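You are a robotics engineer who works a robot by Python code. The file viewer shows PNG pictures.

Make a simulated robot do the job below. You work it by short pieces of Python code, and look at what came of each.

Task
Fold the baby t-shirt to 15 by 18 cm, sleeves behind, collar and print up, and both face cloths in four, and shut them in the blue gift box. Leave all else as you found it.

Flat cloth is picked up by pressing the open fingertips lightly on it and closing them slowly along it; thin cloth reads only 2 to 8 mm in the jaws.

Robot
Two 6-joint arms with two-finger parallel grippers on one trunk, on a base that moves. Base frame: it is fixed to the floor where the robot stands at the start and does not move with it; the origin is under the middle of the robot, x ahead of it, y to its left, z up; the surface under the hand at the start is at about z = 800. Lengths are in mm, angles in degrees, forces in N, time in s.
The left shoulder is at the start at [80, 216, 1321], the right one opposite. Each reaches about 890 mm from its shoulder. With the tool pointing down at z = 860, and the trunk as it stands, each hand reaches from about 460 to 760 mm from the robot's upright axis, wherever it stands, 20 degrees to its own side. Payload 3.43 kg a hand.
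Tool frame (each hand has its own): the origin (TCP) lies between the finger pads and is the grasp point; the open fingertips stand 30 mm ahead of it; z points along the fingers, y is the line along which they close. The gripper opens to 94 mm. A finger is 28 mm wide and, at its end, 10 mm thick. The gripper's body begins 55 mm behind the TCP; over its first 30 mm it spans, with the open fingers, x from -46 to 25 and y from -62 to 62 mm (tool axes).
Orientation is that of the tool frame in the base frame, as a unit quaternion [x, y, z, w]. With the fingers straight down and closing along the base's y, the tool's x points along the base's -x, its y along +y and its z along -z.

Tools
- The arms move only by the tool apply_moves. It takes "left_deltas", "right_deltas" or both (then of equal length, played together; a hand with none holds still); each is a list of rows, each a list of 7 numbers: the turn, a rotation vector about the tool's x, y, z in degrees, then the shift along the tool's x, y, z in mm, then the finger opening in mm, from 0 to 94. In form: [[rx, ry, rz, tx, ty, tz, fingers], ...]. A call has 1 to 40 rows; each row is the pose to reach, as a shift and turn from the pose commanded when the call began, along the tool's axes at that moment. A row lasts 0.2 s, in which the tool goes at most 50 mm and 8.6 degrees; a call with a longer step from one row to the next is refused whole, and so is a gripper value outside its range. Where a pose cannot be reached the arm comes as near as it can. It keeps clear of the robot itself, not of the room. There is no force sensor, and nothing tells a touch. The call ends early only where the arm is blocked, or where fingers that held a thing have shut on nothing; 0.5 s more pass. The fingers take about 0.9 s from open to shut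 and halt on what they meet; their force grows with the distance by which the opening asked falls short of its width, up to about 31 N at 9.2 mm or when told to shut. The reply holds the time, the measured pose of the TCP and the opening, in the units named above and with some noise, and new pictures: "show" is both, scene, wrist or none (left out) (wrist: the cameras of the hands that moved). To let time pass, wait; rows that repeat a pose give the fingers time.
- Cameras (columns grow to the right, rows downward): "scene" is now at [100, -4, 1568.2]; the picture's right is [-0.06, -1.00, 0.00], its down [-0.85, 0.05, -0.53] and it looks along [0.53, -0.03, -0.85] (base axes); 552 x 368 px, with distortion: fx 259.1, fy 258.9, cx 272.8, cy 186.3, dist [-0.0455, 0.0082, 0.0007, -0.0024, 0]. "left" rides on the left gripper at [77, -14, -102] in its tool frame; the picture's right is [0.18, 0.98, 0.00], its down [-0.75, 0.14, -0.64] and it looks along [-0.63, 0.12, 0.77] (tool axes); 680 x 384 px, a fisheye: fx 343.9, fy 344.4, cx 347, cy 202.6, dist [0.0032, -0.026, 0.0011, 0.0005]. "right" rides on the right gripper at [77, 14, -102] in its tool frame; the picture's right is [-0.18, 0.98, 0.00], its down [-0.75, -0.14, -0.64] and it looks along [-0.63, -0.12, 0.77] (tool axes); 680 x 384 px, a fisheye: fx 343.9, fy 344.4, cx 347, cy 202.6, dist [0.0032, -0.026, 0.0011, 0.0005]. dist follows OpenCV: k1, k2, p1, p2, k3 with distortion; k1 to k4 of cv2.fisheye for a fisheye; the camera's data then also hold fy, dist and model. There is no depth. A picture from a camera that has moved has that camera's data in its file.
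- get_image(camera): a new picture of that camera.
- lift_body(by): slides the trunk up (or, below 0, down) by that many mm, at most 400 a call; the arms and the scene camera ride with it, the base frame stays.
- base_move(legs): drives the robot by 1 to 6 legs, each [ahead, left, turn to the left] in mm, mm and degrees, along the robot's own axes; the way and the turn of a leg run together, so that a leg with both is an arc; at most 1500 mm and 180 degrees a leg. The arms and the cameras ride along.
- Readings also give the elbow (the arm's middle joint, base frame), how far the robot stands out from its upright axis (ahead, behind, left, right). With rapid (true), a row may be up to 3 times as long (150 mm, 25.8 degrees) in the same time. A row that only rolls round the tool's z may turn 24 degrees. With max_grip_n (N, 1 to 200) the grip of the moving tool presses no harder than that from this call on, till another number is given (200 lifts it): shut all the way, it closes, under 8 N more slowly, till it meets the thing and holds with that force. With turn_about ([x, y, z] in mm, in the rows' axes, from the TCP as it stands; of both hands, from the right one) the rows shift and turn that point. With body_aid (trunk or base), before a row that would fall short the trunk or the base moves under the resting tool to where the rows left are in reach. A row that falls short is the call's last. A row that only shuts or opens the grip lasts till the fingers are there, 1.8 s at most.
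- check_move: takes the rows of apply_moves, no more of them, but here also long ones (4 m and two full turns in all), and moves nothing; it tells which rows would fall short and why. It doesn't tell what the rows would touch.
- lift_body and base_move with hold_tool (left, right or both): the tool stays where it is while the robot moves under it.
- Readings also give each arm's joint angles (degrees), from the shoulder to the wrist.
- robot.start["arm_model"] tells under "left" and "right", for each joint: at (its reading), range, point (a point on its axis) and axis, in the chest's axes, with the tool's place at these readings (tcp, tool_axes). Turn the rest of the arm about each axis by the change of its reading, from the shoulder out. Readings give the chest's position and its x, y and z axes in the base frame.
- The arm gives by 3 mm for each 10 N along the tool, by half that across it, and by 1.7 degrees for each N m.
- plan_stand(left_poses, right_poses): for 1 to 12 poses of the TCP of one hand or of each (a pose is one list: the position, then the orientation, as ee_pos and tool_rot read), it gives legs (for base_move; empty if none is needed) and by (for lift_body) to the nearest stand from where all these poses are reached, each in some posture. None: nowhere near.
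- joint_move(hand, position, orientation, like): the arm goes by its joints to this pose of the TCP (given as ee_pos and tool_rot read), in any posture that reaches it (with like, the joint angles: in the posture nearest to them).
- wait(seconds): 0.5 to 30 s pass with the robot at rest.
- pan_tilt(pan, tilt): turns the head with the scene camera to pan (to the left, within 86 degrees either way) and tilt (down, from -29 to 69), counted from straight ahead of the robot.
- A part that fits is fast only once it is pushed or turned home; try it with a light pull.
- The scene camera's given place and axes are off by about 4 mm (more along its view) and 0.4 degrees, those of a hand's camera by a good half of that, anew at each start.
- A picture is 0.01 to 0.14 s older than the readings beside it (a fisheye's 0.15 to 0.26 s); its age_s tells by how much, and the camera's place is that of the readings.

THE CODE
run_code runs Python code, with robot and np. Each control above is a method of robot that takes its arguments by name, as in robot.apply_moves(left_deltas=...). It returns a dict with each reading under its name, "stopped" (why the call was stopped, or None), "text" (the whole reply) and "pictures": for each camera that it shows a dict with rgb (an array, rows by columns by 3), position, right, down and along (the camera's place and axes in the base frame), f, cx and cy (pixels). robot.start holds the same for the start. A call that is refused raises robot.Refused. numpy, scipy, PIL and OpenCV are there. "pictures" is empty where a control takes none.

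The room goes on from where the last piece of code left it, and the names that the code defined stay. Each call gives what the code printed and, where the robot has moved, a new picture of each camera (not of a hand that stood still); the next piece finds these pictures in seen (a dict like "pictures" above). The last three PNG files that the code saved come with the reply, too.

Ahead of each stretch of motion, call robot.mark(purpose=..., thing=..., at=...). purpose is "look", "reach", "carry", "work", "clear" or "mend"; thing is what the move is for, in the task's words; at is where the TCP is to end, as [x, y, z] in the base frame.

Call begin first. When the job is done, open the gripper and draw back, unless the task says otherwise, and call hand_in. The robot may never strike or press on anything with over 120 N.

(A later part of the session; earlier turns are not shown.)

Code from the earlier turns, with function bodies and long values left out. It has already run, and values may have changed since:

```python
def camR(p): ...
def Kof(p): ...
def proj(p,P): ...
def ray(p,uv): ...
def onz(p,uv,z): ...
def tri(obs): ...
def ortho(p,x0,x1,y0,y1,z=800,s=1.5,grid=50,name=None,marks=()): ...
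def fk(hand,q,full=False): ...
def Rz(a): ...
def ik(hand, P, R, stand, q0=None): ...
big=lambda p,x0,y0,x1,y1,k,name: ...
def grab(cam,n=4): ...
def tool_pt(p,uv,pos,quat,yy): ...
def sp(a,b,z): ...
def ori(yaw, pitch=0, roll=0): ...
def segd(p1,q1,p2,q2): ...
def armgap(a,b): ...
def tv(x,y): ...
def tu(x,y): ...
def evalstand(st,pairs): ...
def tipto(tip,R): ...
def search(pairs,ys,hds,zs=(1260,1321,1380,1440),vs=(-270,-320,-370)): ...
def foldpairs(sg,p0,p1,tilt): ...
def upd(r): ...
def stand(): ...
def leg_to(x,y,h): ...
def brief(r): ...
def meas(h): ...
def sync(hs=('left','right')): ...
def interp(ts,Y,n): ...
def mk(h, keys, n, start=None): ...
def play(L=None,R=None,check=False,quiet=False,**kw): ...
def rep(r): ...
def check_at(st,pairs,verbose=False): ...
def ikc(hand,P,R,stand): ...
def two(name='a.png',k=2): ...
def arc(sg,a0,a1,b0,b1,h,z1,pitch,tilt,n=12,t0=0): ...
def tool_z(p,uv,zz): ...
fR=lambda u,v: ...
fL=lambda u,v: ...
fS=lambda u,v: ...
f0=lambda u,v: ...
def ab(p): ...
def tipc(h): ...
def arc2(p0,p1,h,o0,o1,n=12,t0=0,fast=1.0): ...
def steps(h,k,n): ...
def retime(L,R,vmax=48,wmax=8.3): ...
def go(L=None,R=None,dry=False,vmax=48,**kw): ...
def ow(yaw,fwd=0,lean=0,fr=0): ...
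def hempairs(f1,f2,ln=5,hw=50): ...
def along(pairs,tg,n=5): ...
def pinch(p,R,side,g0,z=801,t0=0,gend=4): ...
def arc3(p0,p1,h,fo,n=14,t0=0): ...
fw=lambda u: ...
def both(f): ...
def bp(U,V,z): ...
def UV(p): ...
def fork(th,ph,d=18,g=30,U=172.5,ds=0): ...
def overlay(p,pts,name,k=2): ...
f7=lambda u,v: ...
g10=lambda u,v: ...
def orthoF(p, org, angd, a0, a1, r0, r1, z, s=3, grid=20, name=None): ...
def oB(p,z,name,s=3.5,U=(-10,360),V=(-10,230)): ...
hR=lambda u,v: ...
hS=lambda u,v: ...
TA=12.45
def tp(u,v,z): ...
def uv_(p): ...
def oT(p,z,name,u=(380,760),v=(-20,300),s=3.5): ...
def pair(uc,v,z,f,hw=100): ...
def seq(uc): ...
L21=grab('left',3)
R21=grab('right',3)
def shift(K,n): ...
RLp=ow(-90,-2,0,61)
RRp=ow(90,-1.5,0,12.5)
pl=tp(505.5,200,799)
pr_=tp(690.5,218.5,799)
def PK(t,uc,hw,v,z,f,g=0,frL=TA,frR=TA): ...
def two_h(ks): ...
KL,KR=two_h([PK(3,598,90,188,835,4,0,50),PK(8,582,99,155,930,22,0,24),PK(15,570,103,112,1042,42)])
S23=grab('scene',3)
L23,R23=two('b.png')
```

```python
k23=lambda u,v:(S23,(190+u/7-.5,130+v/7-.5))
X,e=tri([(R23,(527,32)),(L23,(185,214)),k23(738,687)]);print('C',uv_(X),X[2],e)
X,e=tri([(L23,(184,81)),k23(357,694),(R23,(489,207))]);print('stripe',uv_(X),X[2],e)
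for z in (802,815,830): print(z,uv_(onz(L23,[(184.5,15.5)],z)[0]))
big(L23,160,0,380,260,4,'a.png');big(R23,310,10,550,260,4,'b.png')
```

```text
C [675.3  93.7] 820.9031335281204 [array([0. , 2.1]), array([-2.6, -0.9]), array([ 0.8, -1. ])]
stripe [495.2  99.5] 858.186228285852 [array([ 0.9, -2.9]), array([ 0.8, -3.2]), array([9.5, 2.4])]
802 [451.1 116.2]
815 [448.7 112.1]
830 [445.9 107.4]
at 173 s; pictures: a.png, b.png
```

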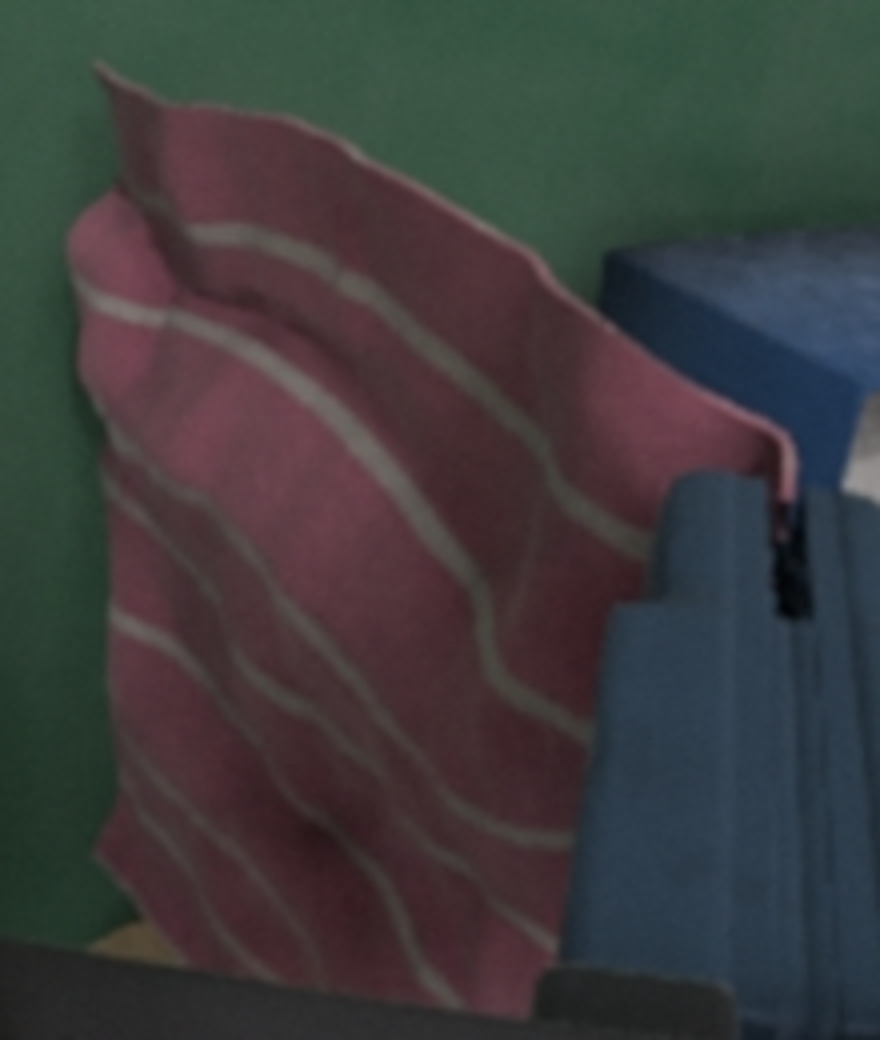

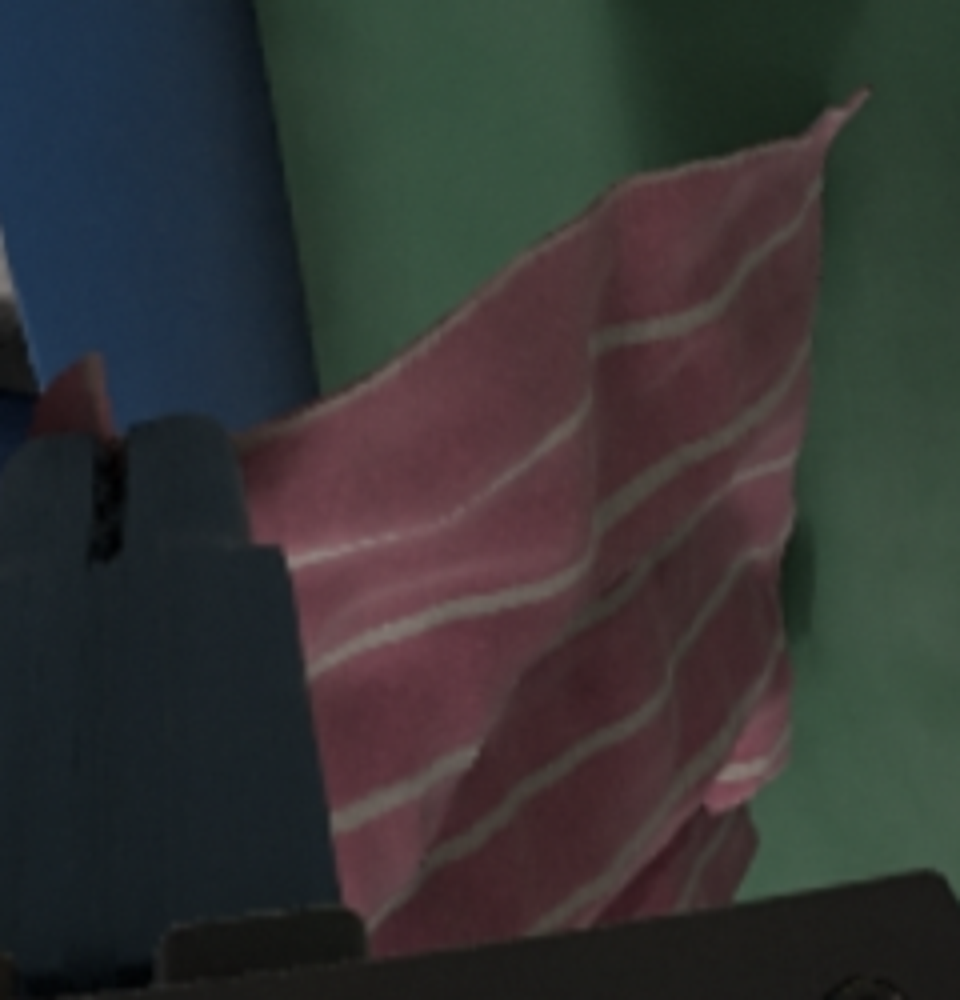

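```python
KL,KR=two_h([PK(10,372,104,112,1044,42),PK(13,370,104,140,1022,40),PK(17,370,104,205,962,34),PK(21,370,104,278,900,28),PK(26,370,104,345,848,24)])
go(KL,KR,dry=True);go(KL,KR)
S24=grab('scene',3);L24=grab('left',2);R24=grab('right',2)
oT(S24,803,'a.png',u=(200,560),v=(60,400),s=3);oT(L24,803,'b.png',u=(200,560),v=(60,400),s=3);oT(R24,803,'c.png',u=(200,560),v=(60,400),s=3)
```

```text
left max step 28.7 1.7 margins [4, 3, 1, 0, 0, 0, 0, 0, 1, 1, 3, 5, 8, 12, 16, 21, 26, 31, 32, 34, 36, 38, 40, 43, 45, 42]
right max step 28.4 1.7 margins [4, 5, 7, 9, 9, 5, 2, 0, -1, -1, -1, 0, 2, 4, 6, 9, 11, 13, 15, 17, 18, 20, 21, 17, 10, 7]
gap [122, 122, 122, 122, 122, 123, 123, 122, 118, 116, 116, 117, 118, 119, 120, 121, 122, 122, 123, 123, 123, 123, 123, 123, 123, 123]
left hand would fall short: row 6, 7 (row 6: joint 3 at its end (1 is at the shoulder); short by 29.0 mm and 0.0 degrees; another posture of the arm reaches the last pose; with body_aid the robot looks for a place from which the rows are in reach)
right hand would fall short: row 9, 10, 11 (row 9: the arm would meet the robot's body; short by 5.0 mm and 0.0 degrees; another posture of the arm reaches the last pose; with body_aid the robot looks for a place from which the rows are in reach)
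left max step 28.7 1.7 margins [4, 3, 1, 0, 0, 0, 0, 0, 1, 1, 3, 5, 8, 12, 16, 21, 26, 31, 32, 34, 36, 38, 40, 43, 45, 42]
right max step 28.4 1.7 margins [4, 5, 7, 9, 9, 5, 2, 0, -1, -1, -1, 0, 2, 4, 6, 9, 11, 13, 15, 17, 18, 20, 21, 17, 10, 7]
gap [122, 122, 122, 122, 122, 123, 123, 122, 118, 116, 116, 117, 118, 119, 120, 121, 122, 122, 123, 123, 123, 123, 123, 123, 123, 123]
left hand would fall short: row 6, 7 (row 6: joint 3 at its end (1 is at the shoulder); short by 29.0 mm and 0.0 degrees; another posture of the arm reaches the last pose; with body_aid the robot looks for a place from which the rows are in reach)
right hand would fall short: row 9, 10, 11 (row 9: the arm would meet the robot's body; short by 5.0 mm and 0.0 degrees; another posture of the arm reaches the last pose; with body_aid the robot looks for a place from which the rows are in reach)
Traceback (most recent call last):
  File "code69", line 3, in <module>
    go(KL,KR,dry=True);go(KL,KR)
                       ~~^^^^^^^
  File "code29", line 23, in go
    play(L,R,check=True);raise RuntimeError('short')
                         ^^^^^^^^^^^^^^^^^^^^^^^^^^^
RuntimeError: short
at 173 s; pictures: scene
```

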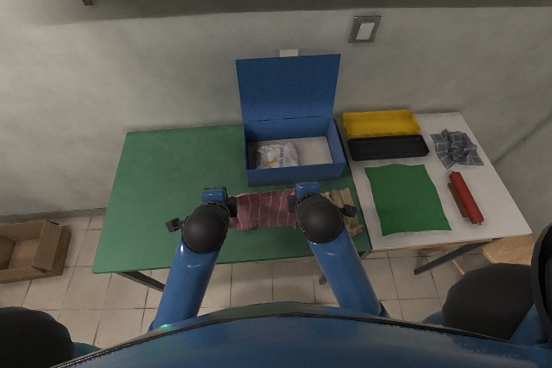

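```python
KL,KR=two_h([PK(5,470,104,130,1044,39),PK(10,374,104,134,1042,38),PK(13,370,104,160,1020,36),PK(17,370,104,222,962,32),PK(21,370,104,292,900,28),PK(26,370,104,360,848,26)])
go(KL,KR,dry=True);go(KL,KR)
S24=grab('scene',3);L24=grab('left',2);R24=grab('right',2)
oT(S24,803,'a.png',u=(200,560),v=(60,400),s=3);oT(L24,803,'b.png',u=(200,560),v=(60,400),s=3);oT(R24,803,'c.png',u=(200,560),v=(60,400),s=3)
```

```text
left max step 27.1 1.1 margins [4, 3, 2, 2, 2, 2, 3, 4, 4, 5, 6, 9, 12, 15, 20, 25, 28, 30, 32, 34, 36, 39, 42, 45, 41, 38]
right max step 26.6 1.1 margins [4, 6, 9, 12, 12, 10, 7, 5, 3, 2, 3, 4, 6, 7, 9, 11, 13, 15, 16, 18, 19, 20, 22, 13, 6, 3]
gap [122, 122, 123, 123, 123, 124, 124, 124, 122, 120, 120, 120, 120, 121, 121, 122, 123, 123, 123, 123, 123, 123, 123, 123, 123, 123]
every row is in reach
t 179.3 stopped None chest z 1404.9
  left tip [761.1   1.6 847.4] err [ 0.2  1.7 -0.6] rot err 0.5 gap 2.2 [9.7, 23.6, 0.0, 67.8, 4.7, -65.5, -100.2]
  right tip [ 806.4 -201.8  847.4] err [ 0.7  1.4 -0.6] rot err 0.3 gap 1.6 [-31.8, 44.7, 0.0, 31.1, -16.2, -54.4, -51.3]
["left joints allow a turn about the tool's z of: [70.0, -270.0]", "right joints allow a turn about the tool's z of: [220.0, -120.0]"]
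at 179 s; pictures: scene, right, left, a.png, b.png, c.png
```

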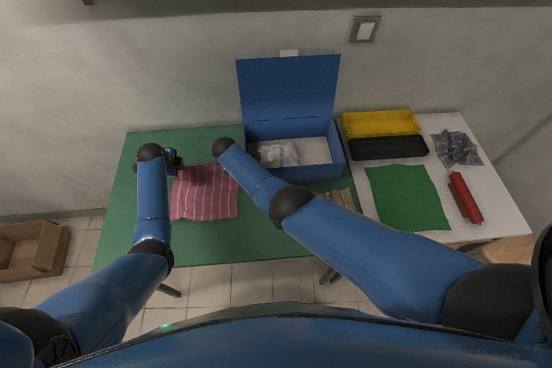

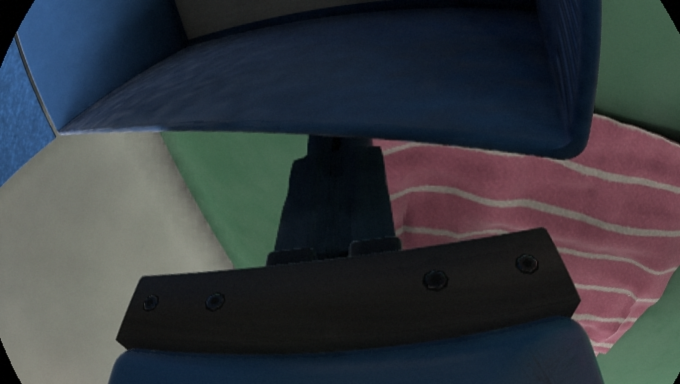

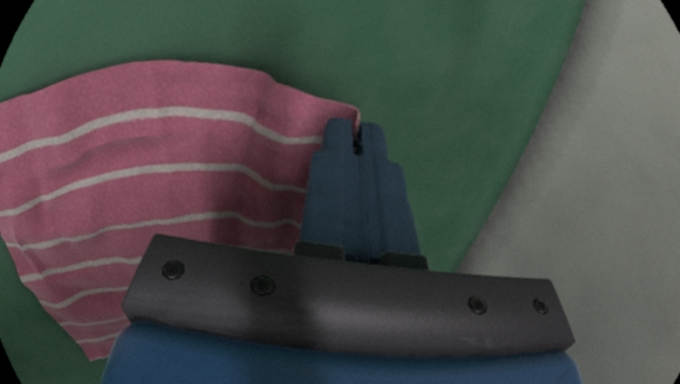

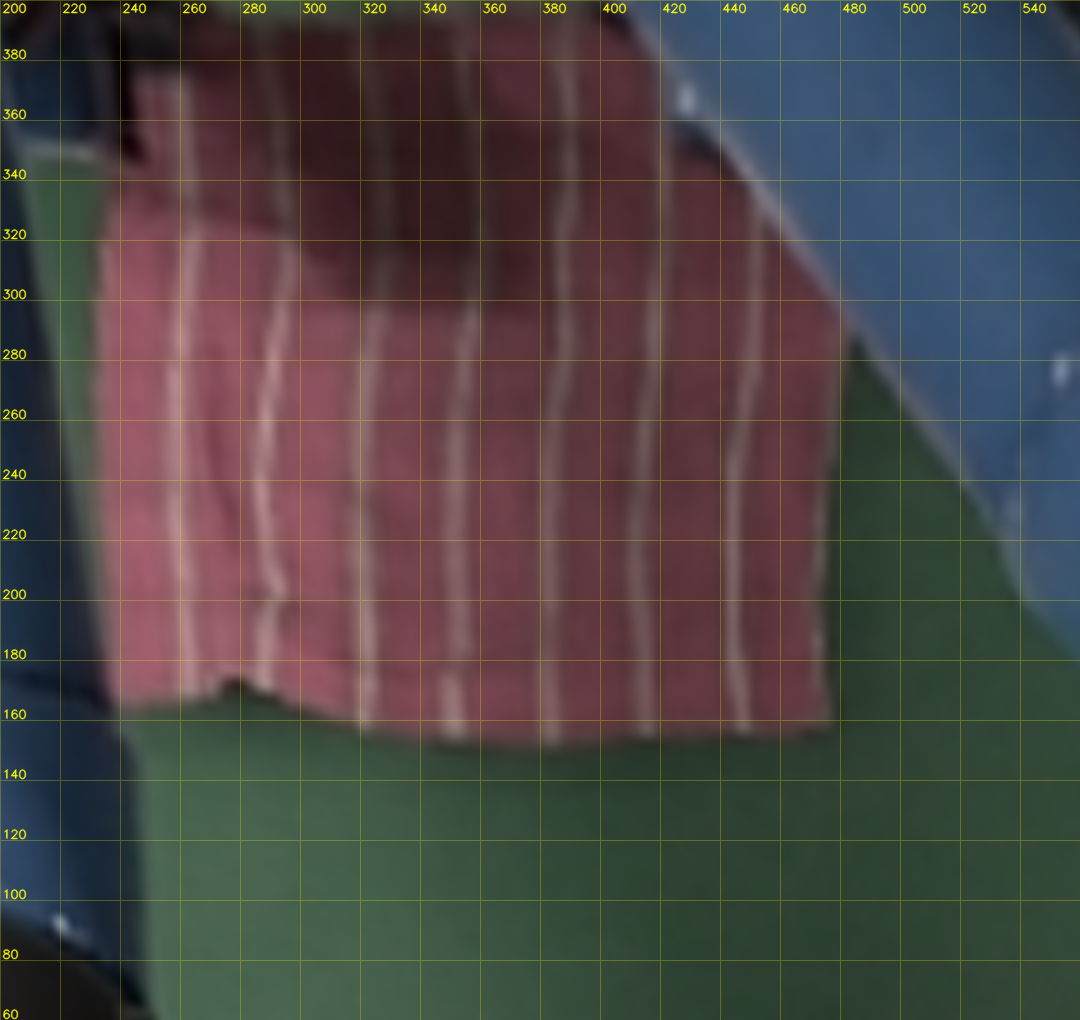

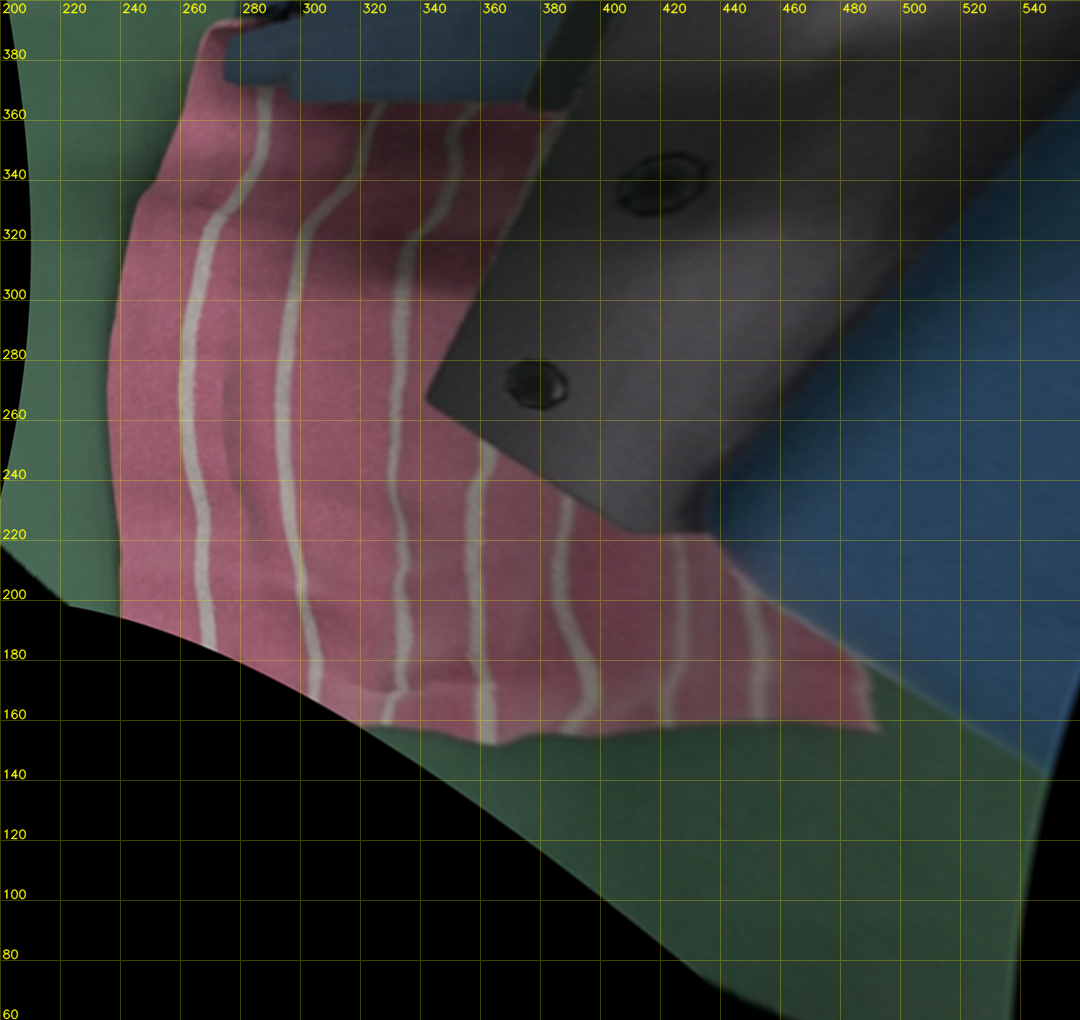

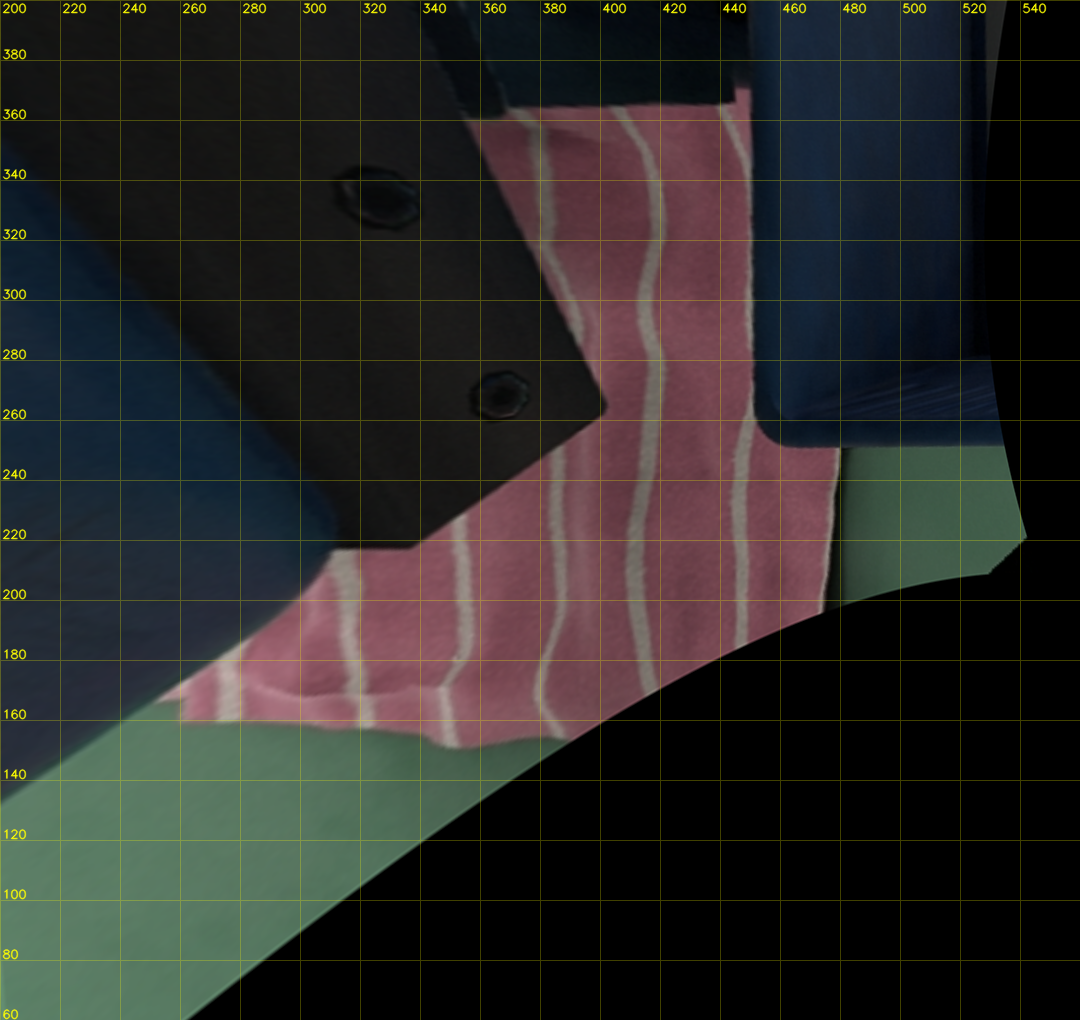

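```python
def PK2(t,ul,vl,ur,vr,z,f,g=0,fr=TA):
    return (t,tp(ul,vl,z),ow(-90,f,0,fr),g),(t,tp(ur,vr,z),ow(90,f,0,fr),g)
fr=TA-2
KL,KR=two_h([PK2(4,263,322,471,319,878,27),PK2(8,259,262,467,256,884,28,0,TA-1),PK2(12,255,208,462,200,850,29,0,fr),PK2(16,254,186,461,177,813,30,0,fr)])
go(KL,KR)
S25=grab('scene',3);L25=grab('left',2);R25=grab('right',2)
oT(S25,805,'a.png',u=(200,520),v=(100,330),s=3.5);oT(L25,805,'b.png',u=(200,520),v=(100,330),s=3.5);oT(R25,805,'c.png',u=(200,520),v=(100,330),s=3.5)
```

```text
t 182.8 stopped None chest z 1404.9
  left tip [588.6 -24.4 812.7] err [ 0.2  1.5 -0.3] rot err 0.3 gap 2.2 [18.0, -5.7, 0.0, 98.1, 10.8, -64.3, -112.5]
  right tip [ 624.6 -228.7  812.6] err [ 0.4  1.3 -0.4] rot err 0.3 gap 1.6 [-47.6, 13.7, 0.0, 74.9, -23.6, -70.0, -36.1]
["left joints allow a turn about the tool's z of: [60.0, -280.0]", "right joints allow a turn about the tool's z of: [200.0, -130.0]"]
at 183 s; pictures: scene, right, left, a.png, b.png, c.png
```

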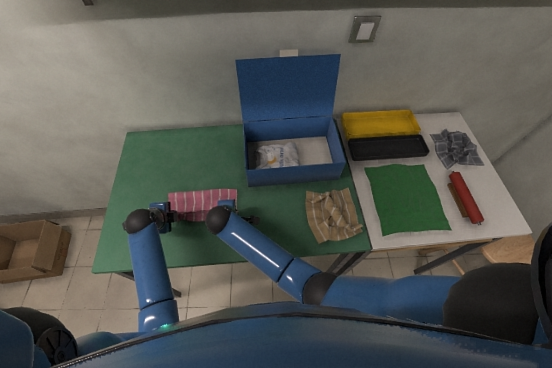

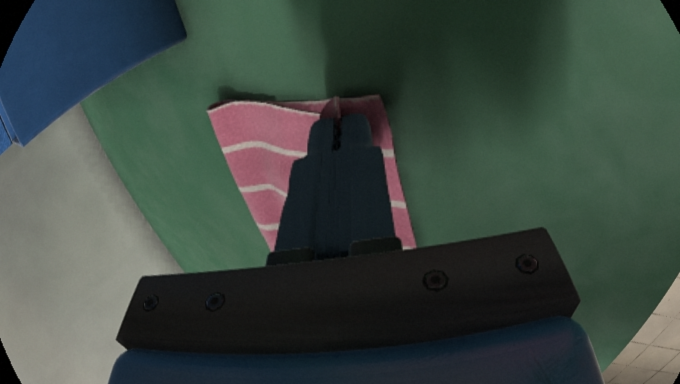

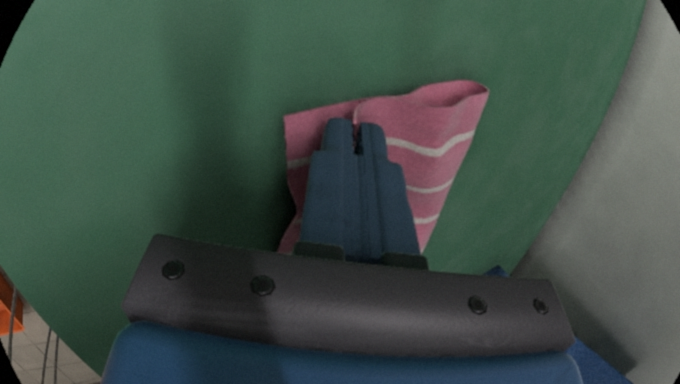

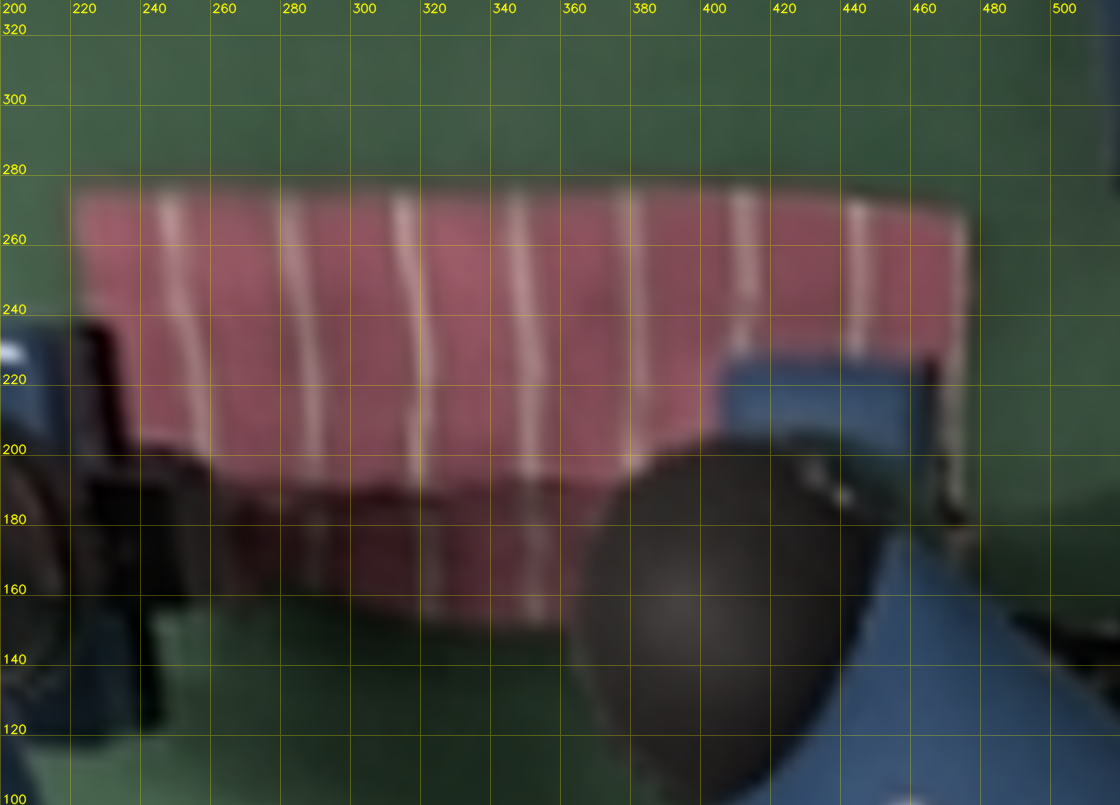

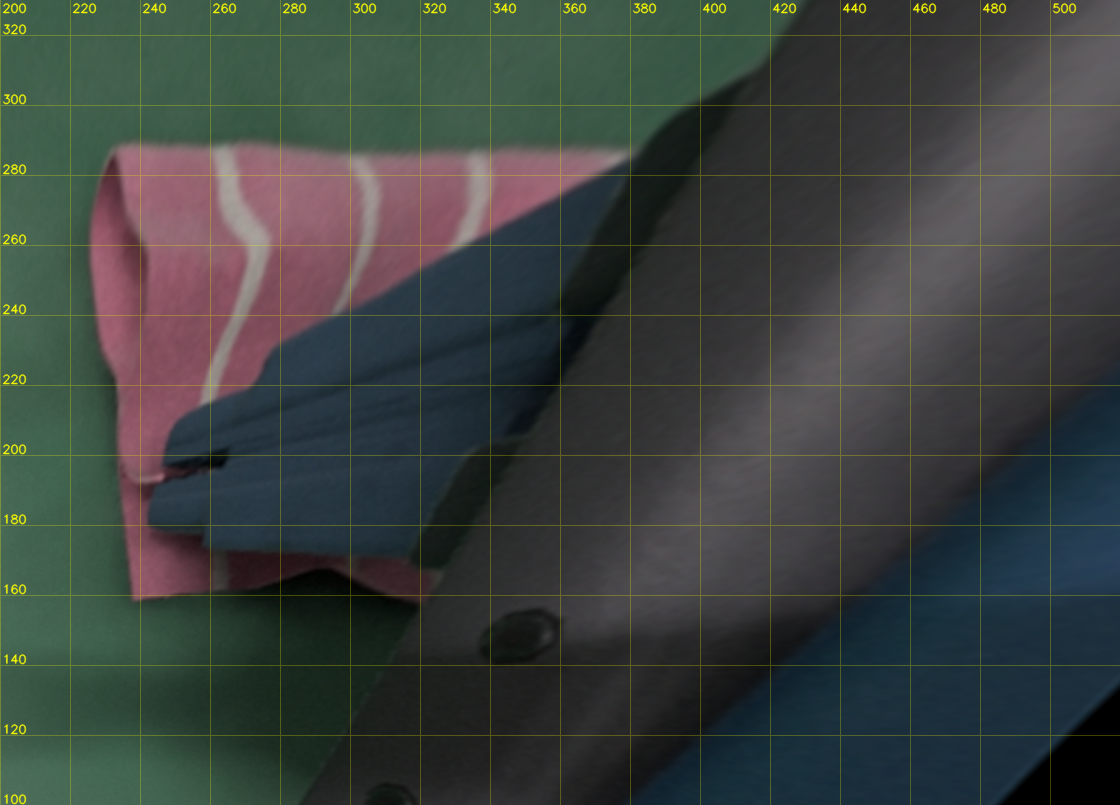

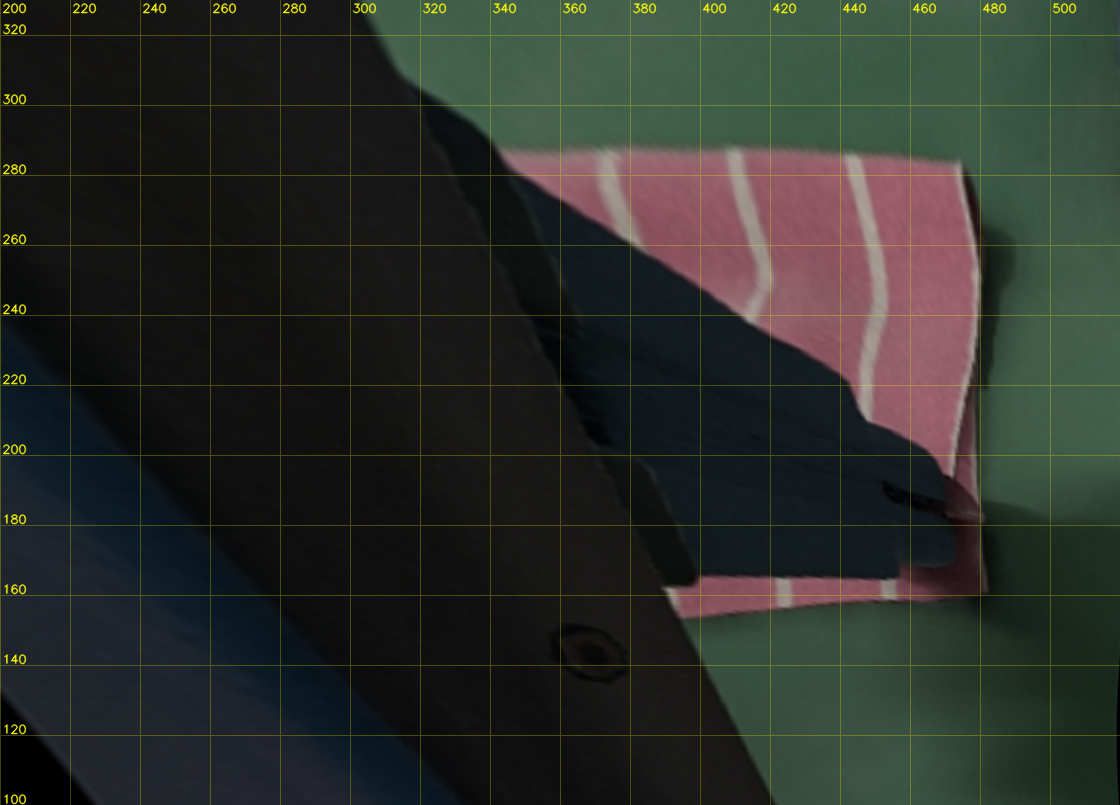

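```python
def gam(p,g=.65):
    q=dict(p);q['rgb']=np.clip((p['rgb']/255.)**g*280,0,255).astype(np.uint8);return q
big(gam(L25),270,60,500,260,5,'a.png');big(gam(R25),200,70,430,260,5,'b.png');big(gam(S25),155,180,250,235,13,'c.png')
```

```text
at 183 s; pictures: a.png, b.png, c.png
```

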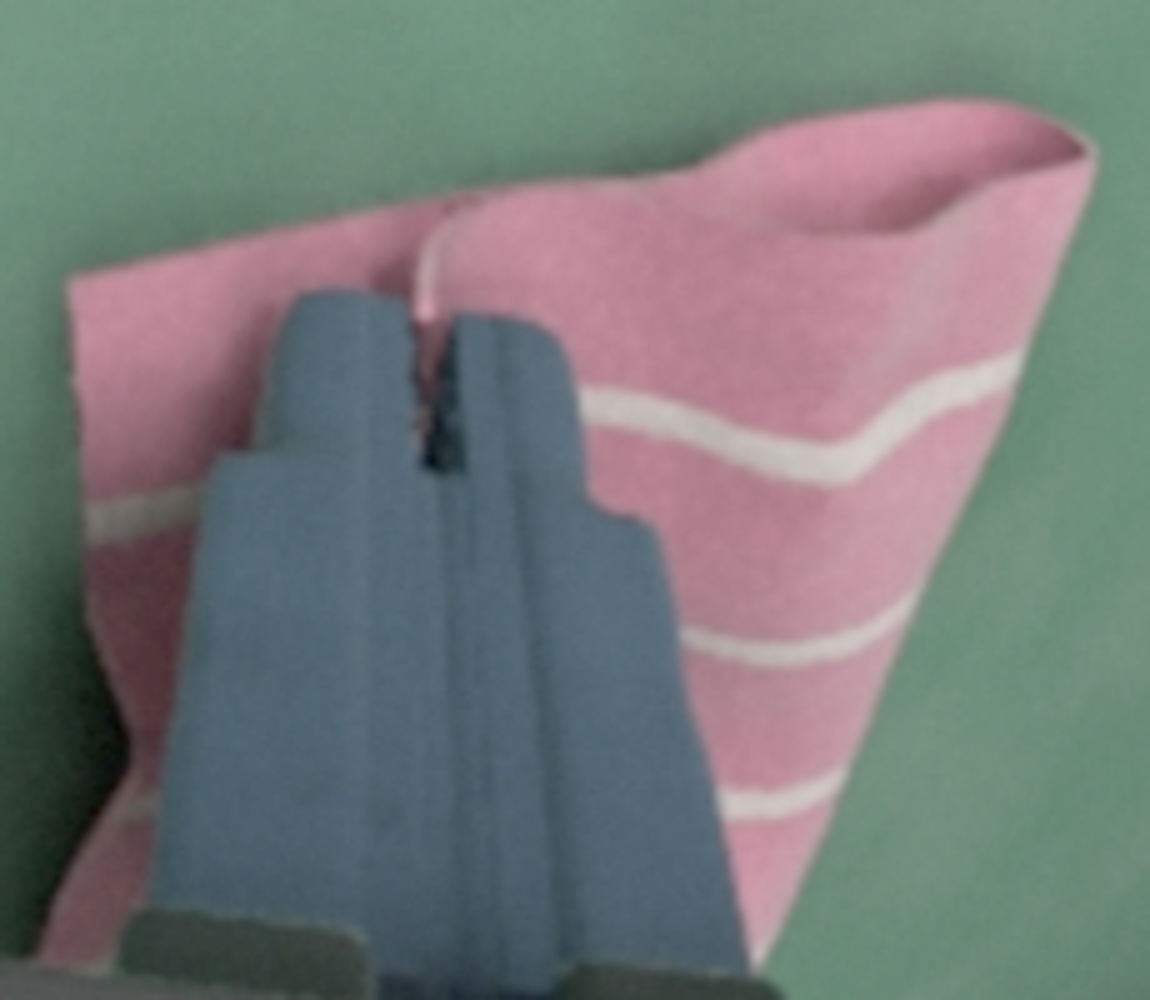

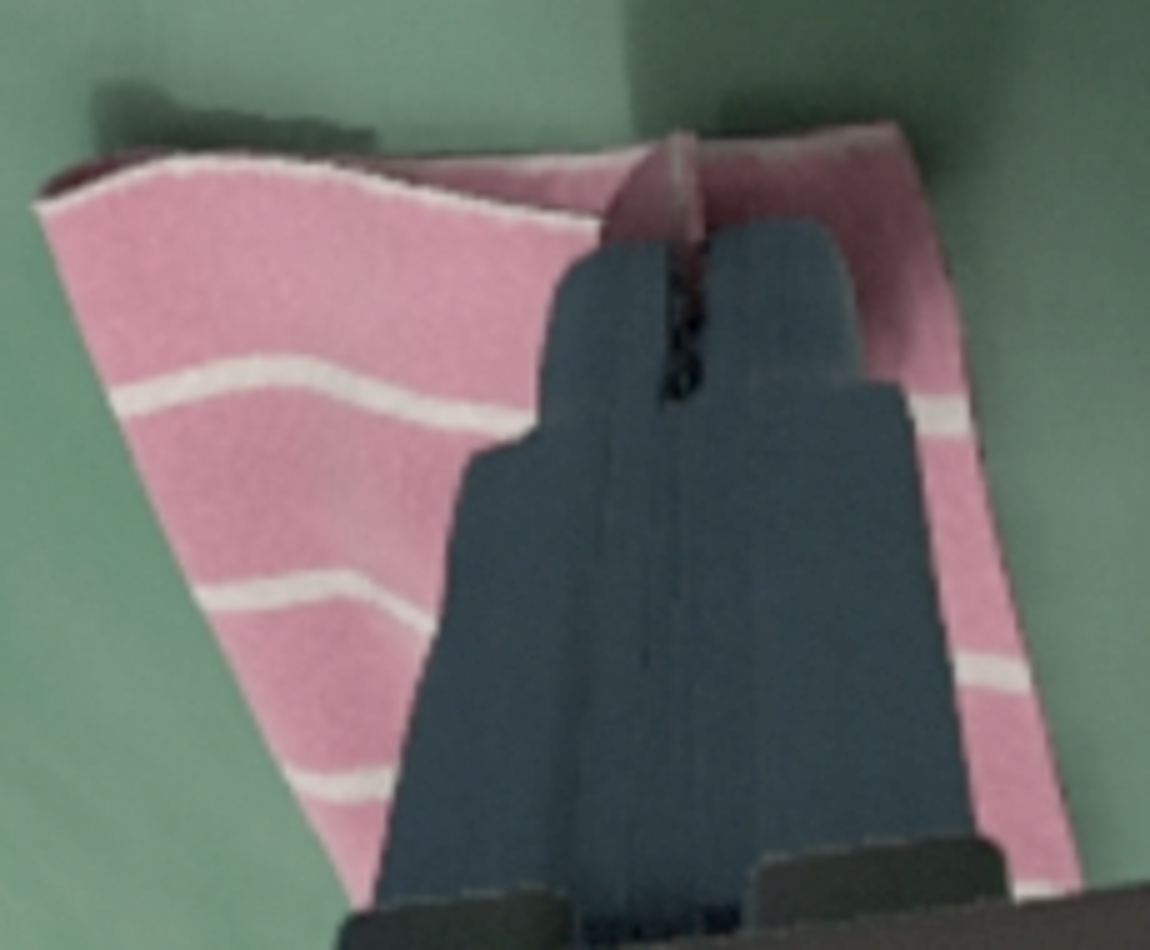

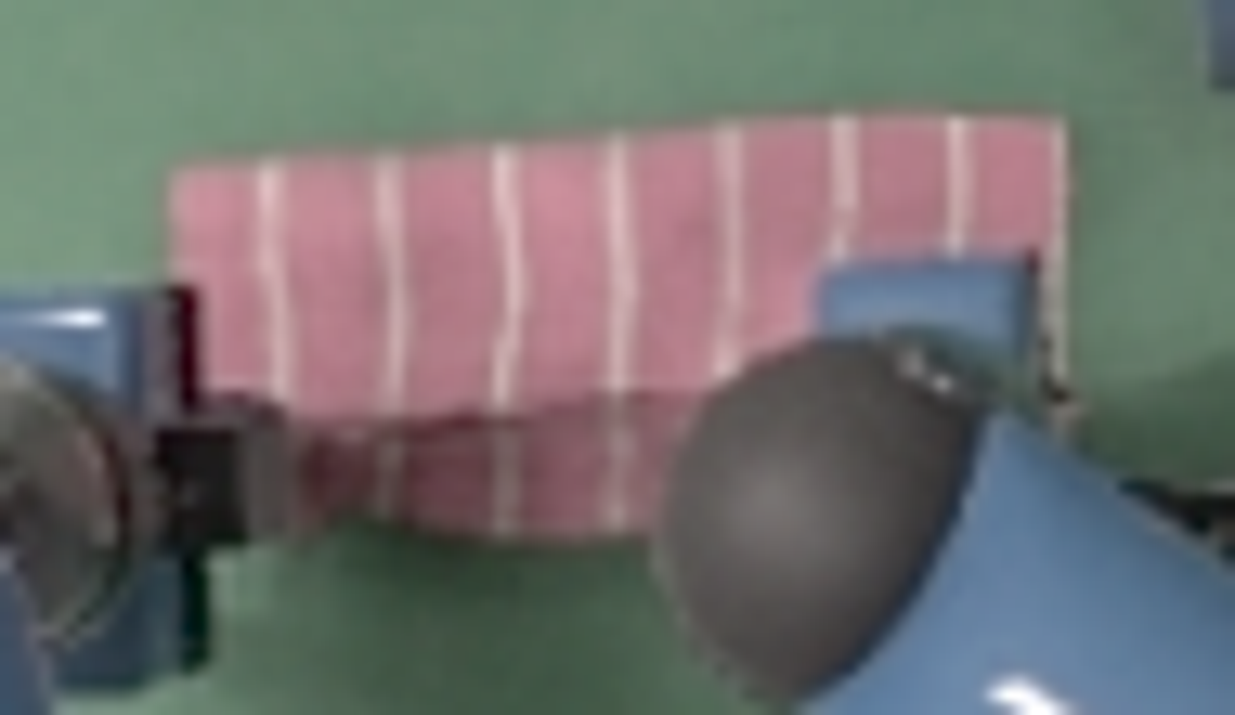

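```python
KL,KR=two_h([PK2(3,254,172,461,169,813,30,0,fr),PK2(5,254,169,461,166,816,22,22,fr),PK2(7,254,160,461,158,813,11,28,fr),PK2(10,254,136,461,134,809,2,28,fr),PK2(12,254,130,463,128,835,3,28,fr)])
KL+=[(19,tp(245,165,862),ow(-42,5,0,TA),32),(25,tp(243,200,850),ow(0,0,0,TA),34)]
KR+=[(21,tp(540,150,880),ow(45,10,0,TA),34)]
go(KL,KR)
S26=grab('scene',3);L26=grab('left',3)
oT(S26,805,'a.png',u=(200,520),v=(100,330),s=3.5);oT(L26,805,'b.png',u=(200,520),v=(100,330),s=3.5)
```

```text
t 188.6 stopped None chest z 1404.9
  left tip [599.6 -11.  849.5] err [-0.1  1.1 -0.5] rot err 0.4 gap 34.2 [13.8, 14.9, 0.0, 85.5, 0.2, -100.5, -13.6]
  right tip [ 615.3 -311.9  879.8] err [ 0.5  1.1 -0.2] rot err 0.2 gap 34.6 [-34.9, 10.9, 0.0, 95.7, -5.7, -98.4, -11.2]
["left joints allow a turn about the tool's z of: [150.0, -180.0]", "right joints allow a turn about the tool's z of: [180.0, -160.0]"]
at 189 s; pictures: scene, right, left, a.png, b.png
```

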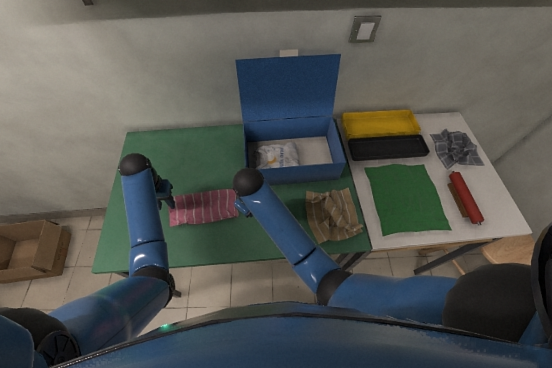

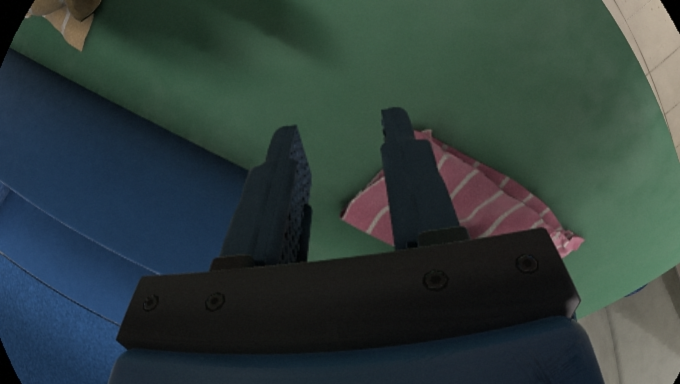

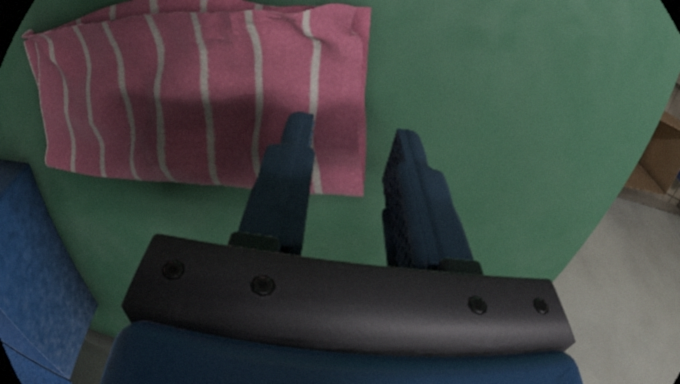

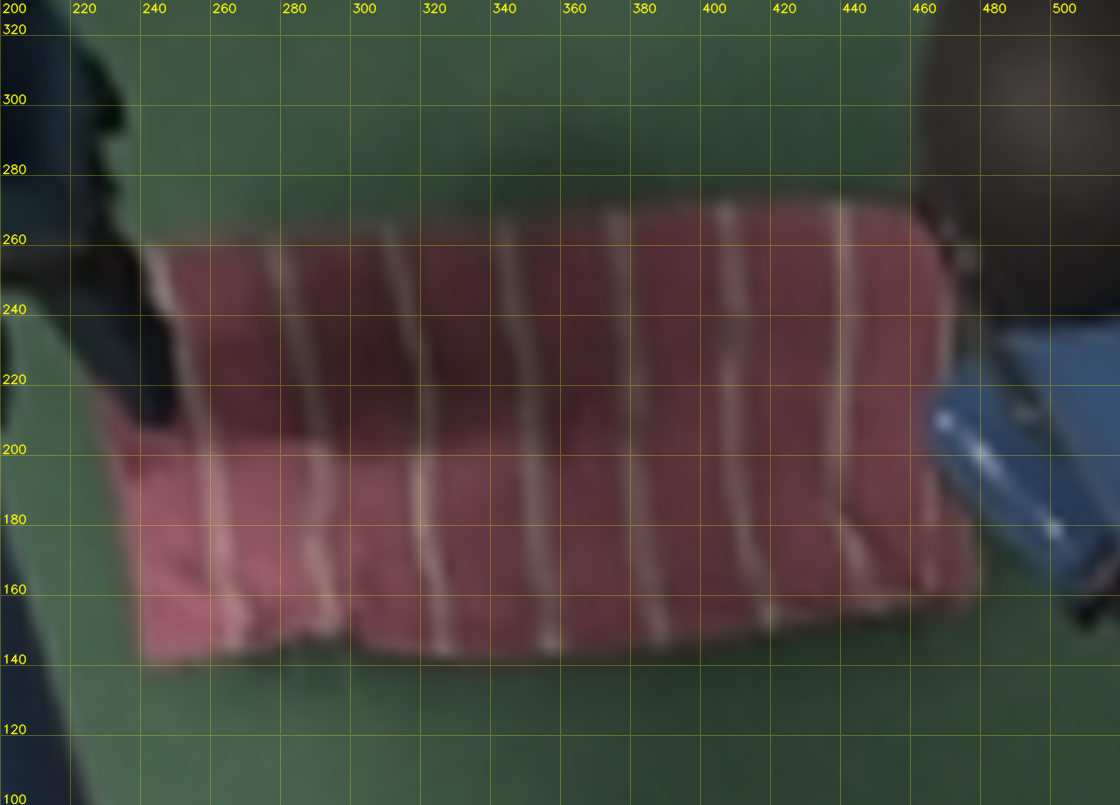

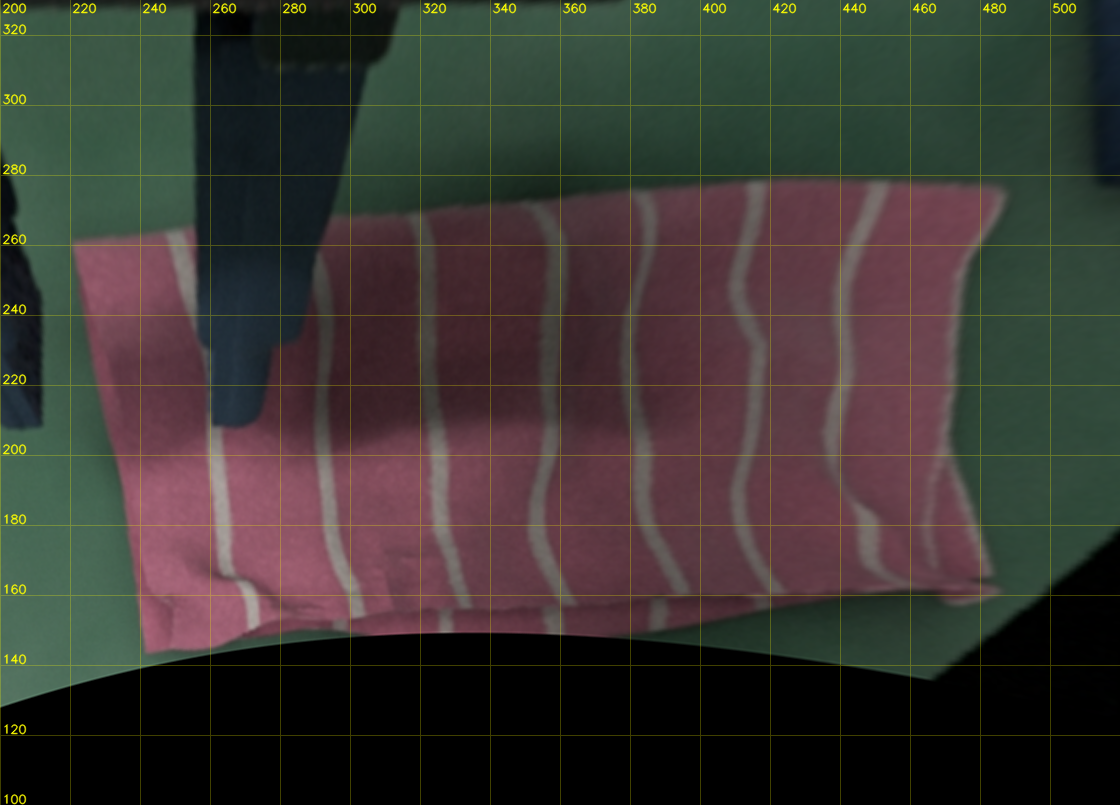

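```python
RQ=ori(TA+10,0,-4);pl=tp(244,204,800)
robot.mark(purpose='work',thing='pink face cloth',at=tp(452,212,840).round().tolist())
KL=[(3,pl+[0,0,24],RQ,34),(6,pl,RQ,34)]+pinch(pl,RQ,-1,34,800,6,gend=3)
KR=[(12,tp(650,110,890),ow(15,8,0,TA),34)]
go(KL,KR)
L27=grab('left',2);big(gam(L27,.8),180,0,500,220,4,'a.png')
```

```text
t 191.5 stopped None chest z 1404.9
  left tip [609.9 -25.  801.1] err [0.2 1.6 1.1] rot err 0.3 gap 9.1 [13.6, 15.5, 0.0, 75.7, 4.0, -91.3, -3.3]
  right tip [ 599.8 -427.7  890.4] err [0.2 1.3 0.4] rot err 0.3 gap 34.6 [-22.8, -1.2, 0.0, 112.6, -3.4, -103.9, 6.7]
["left joints allow a turn about the tool's z of: [160.0, -170.0]", "right joints allow a turn about the tool's z of: [160.0, -170.0]"]
at 192 s; pictures: scene, right, left, a.png
```

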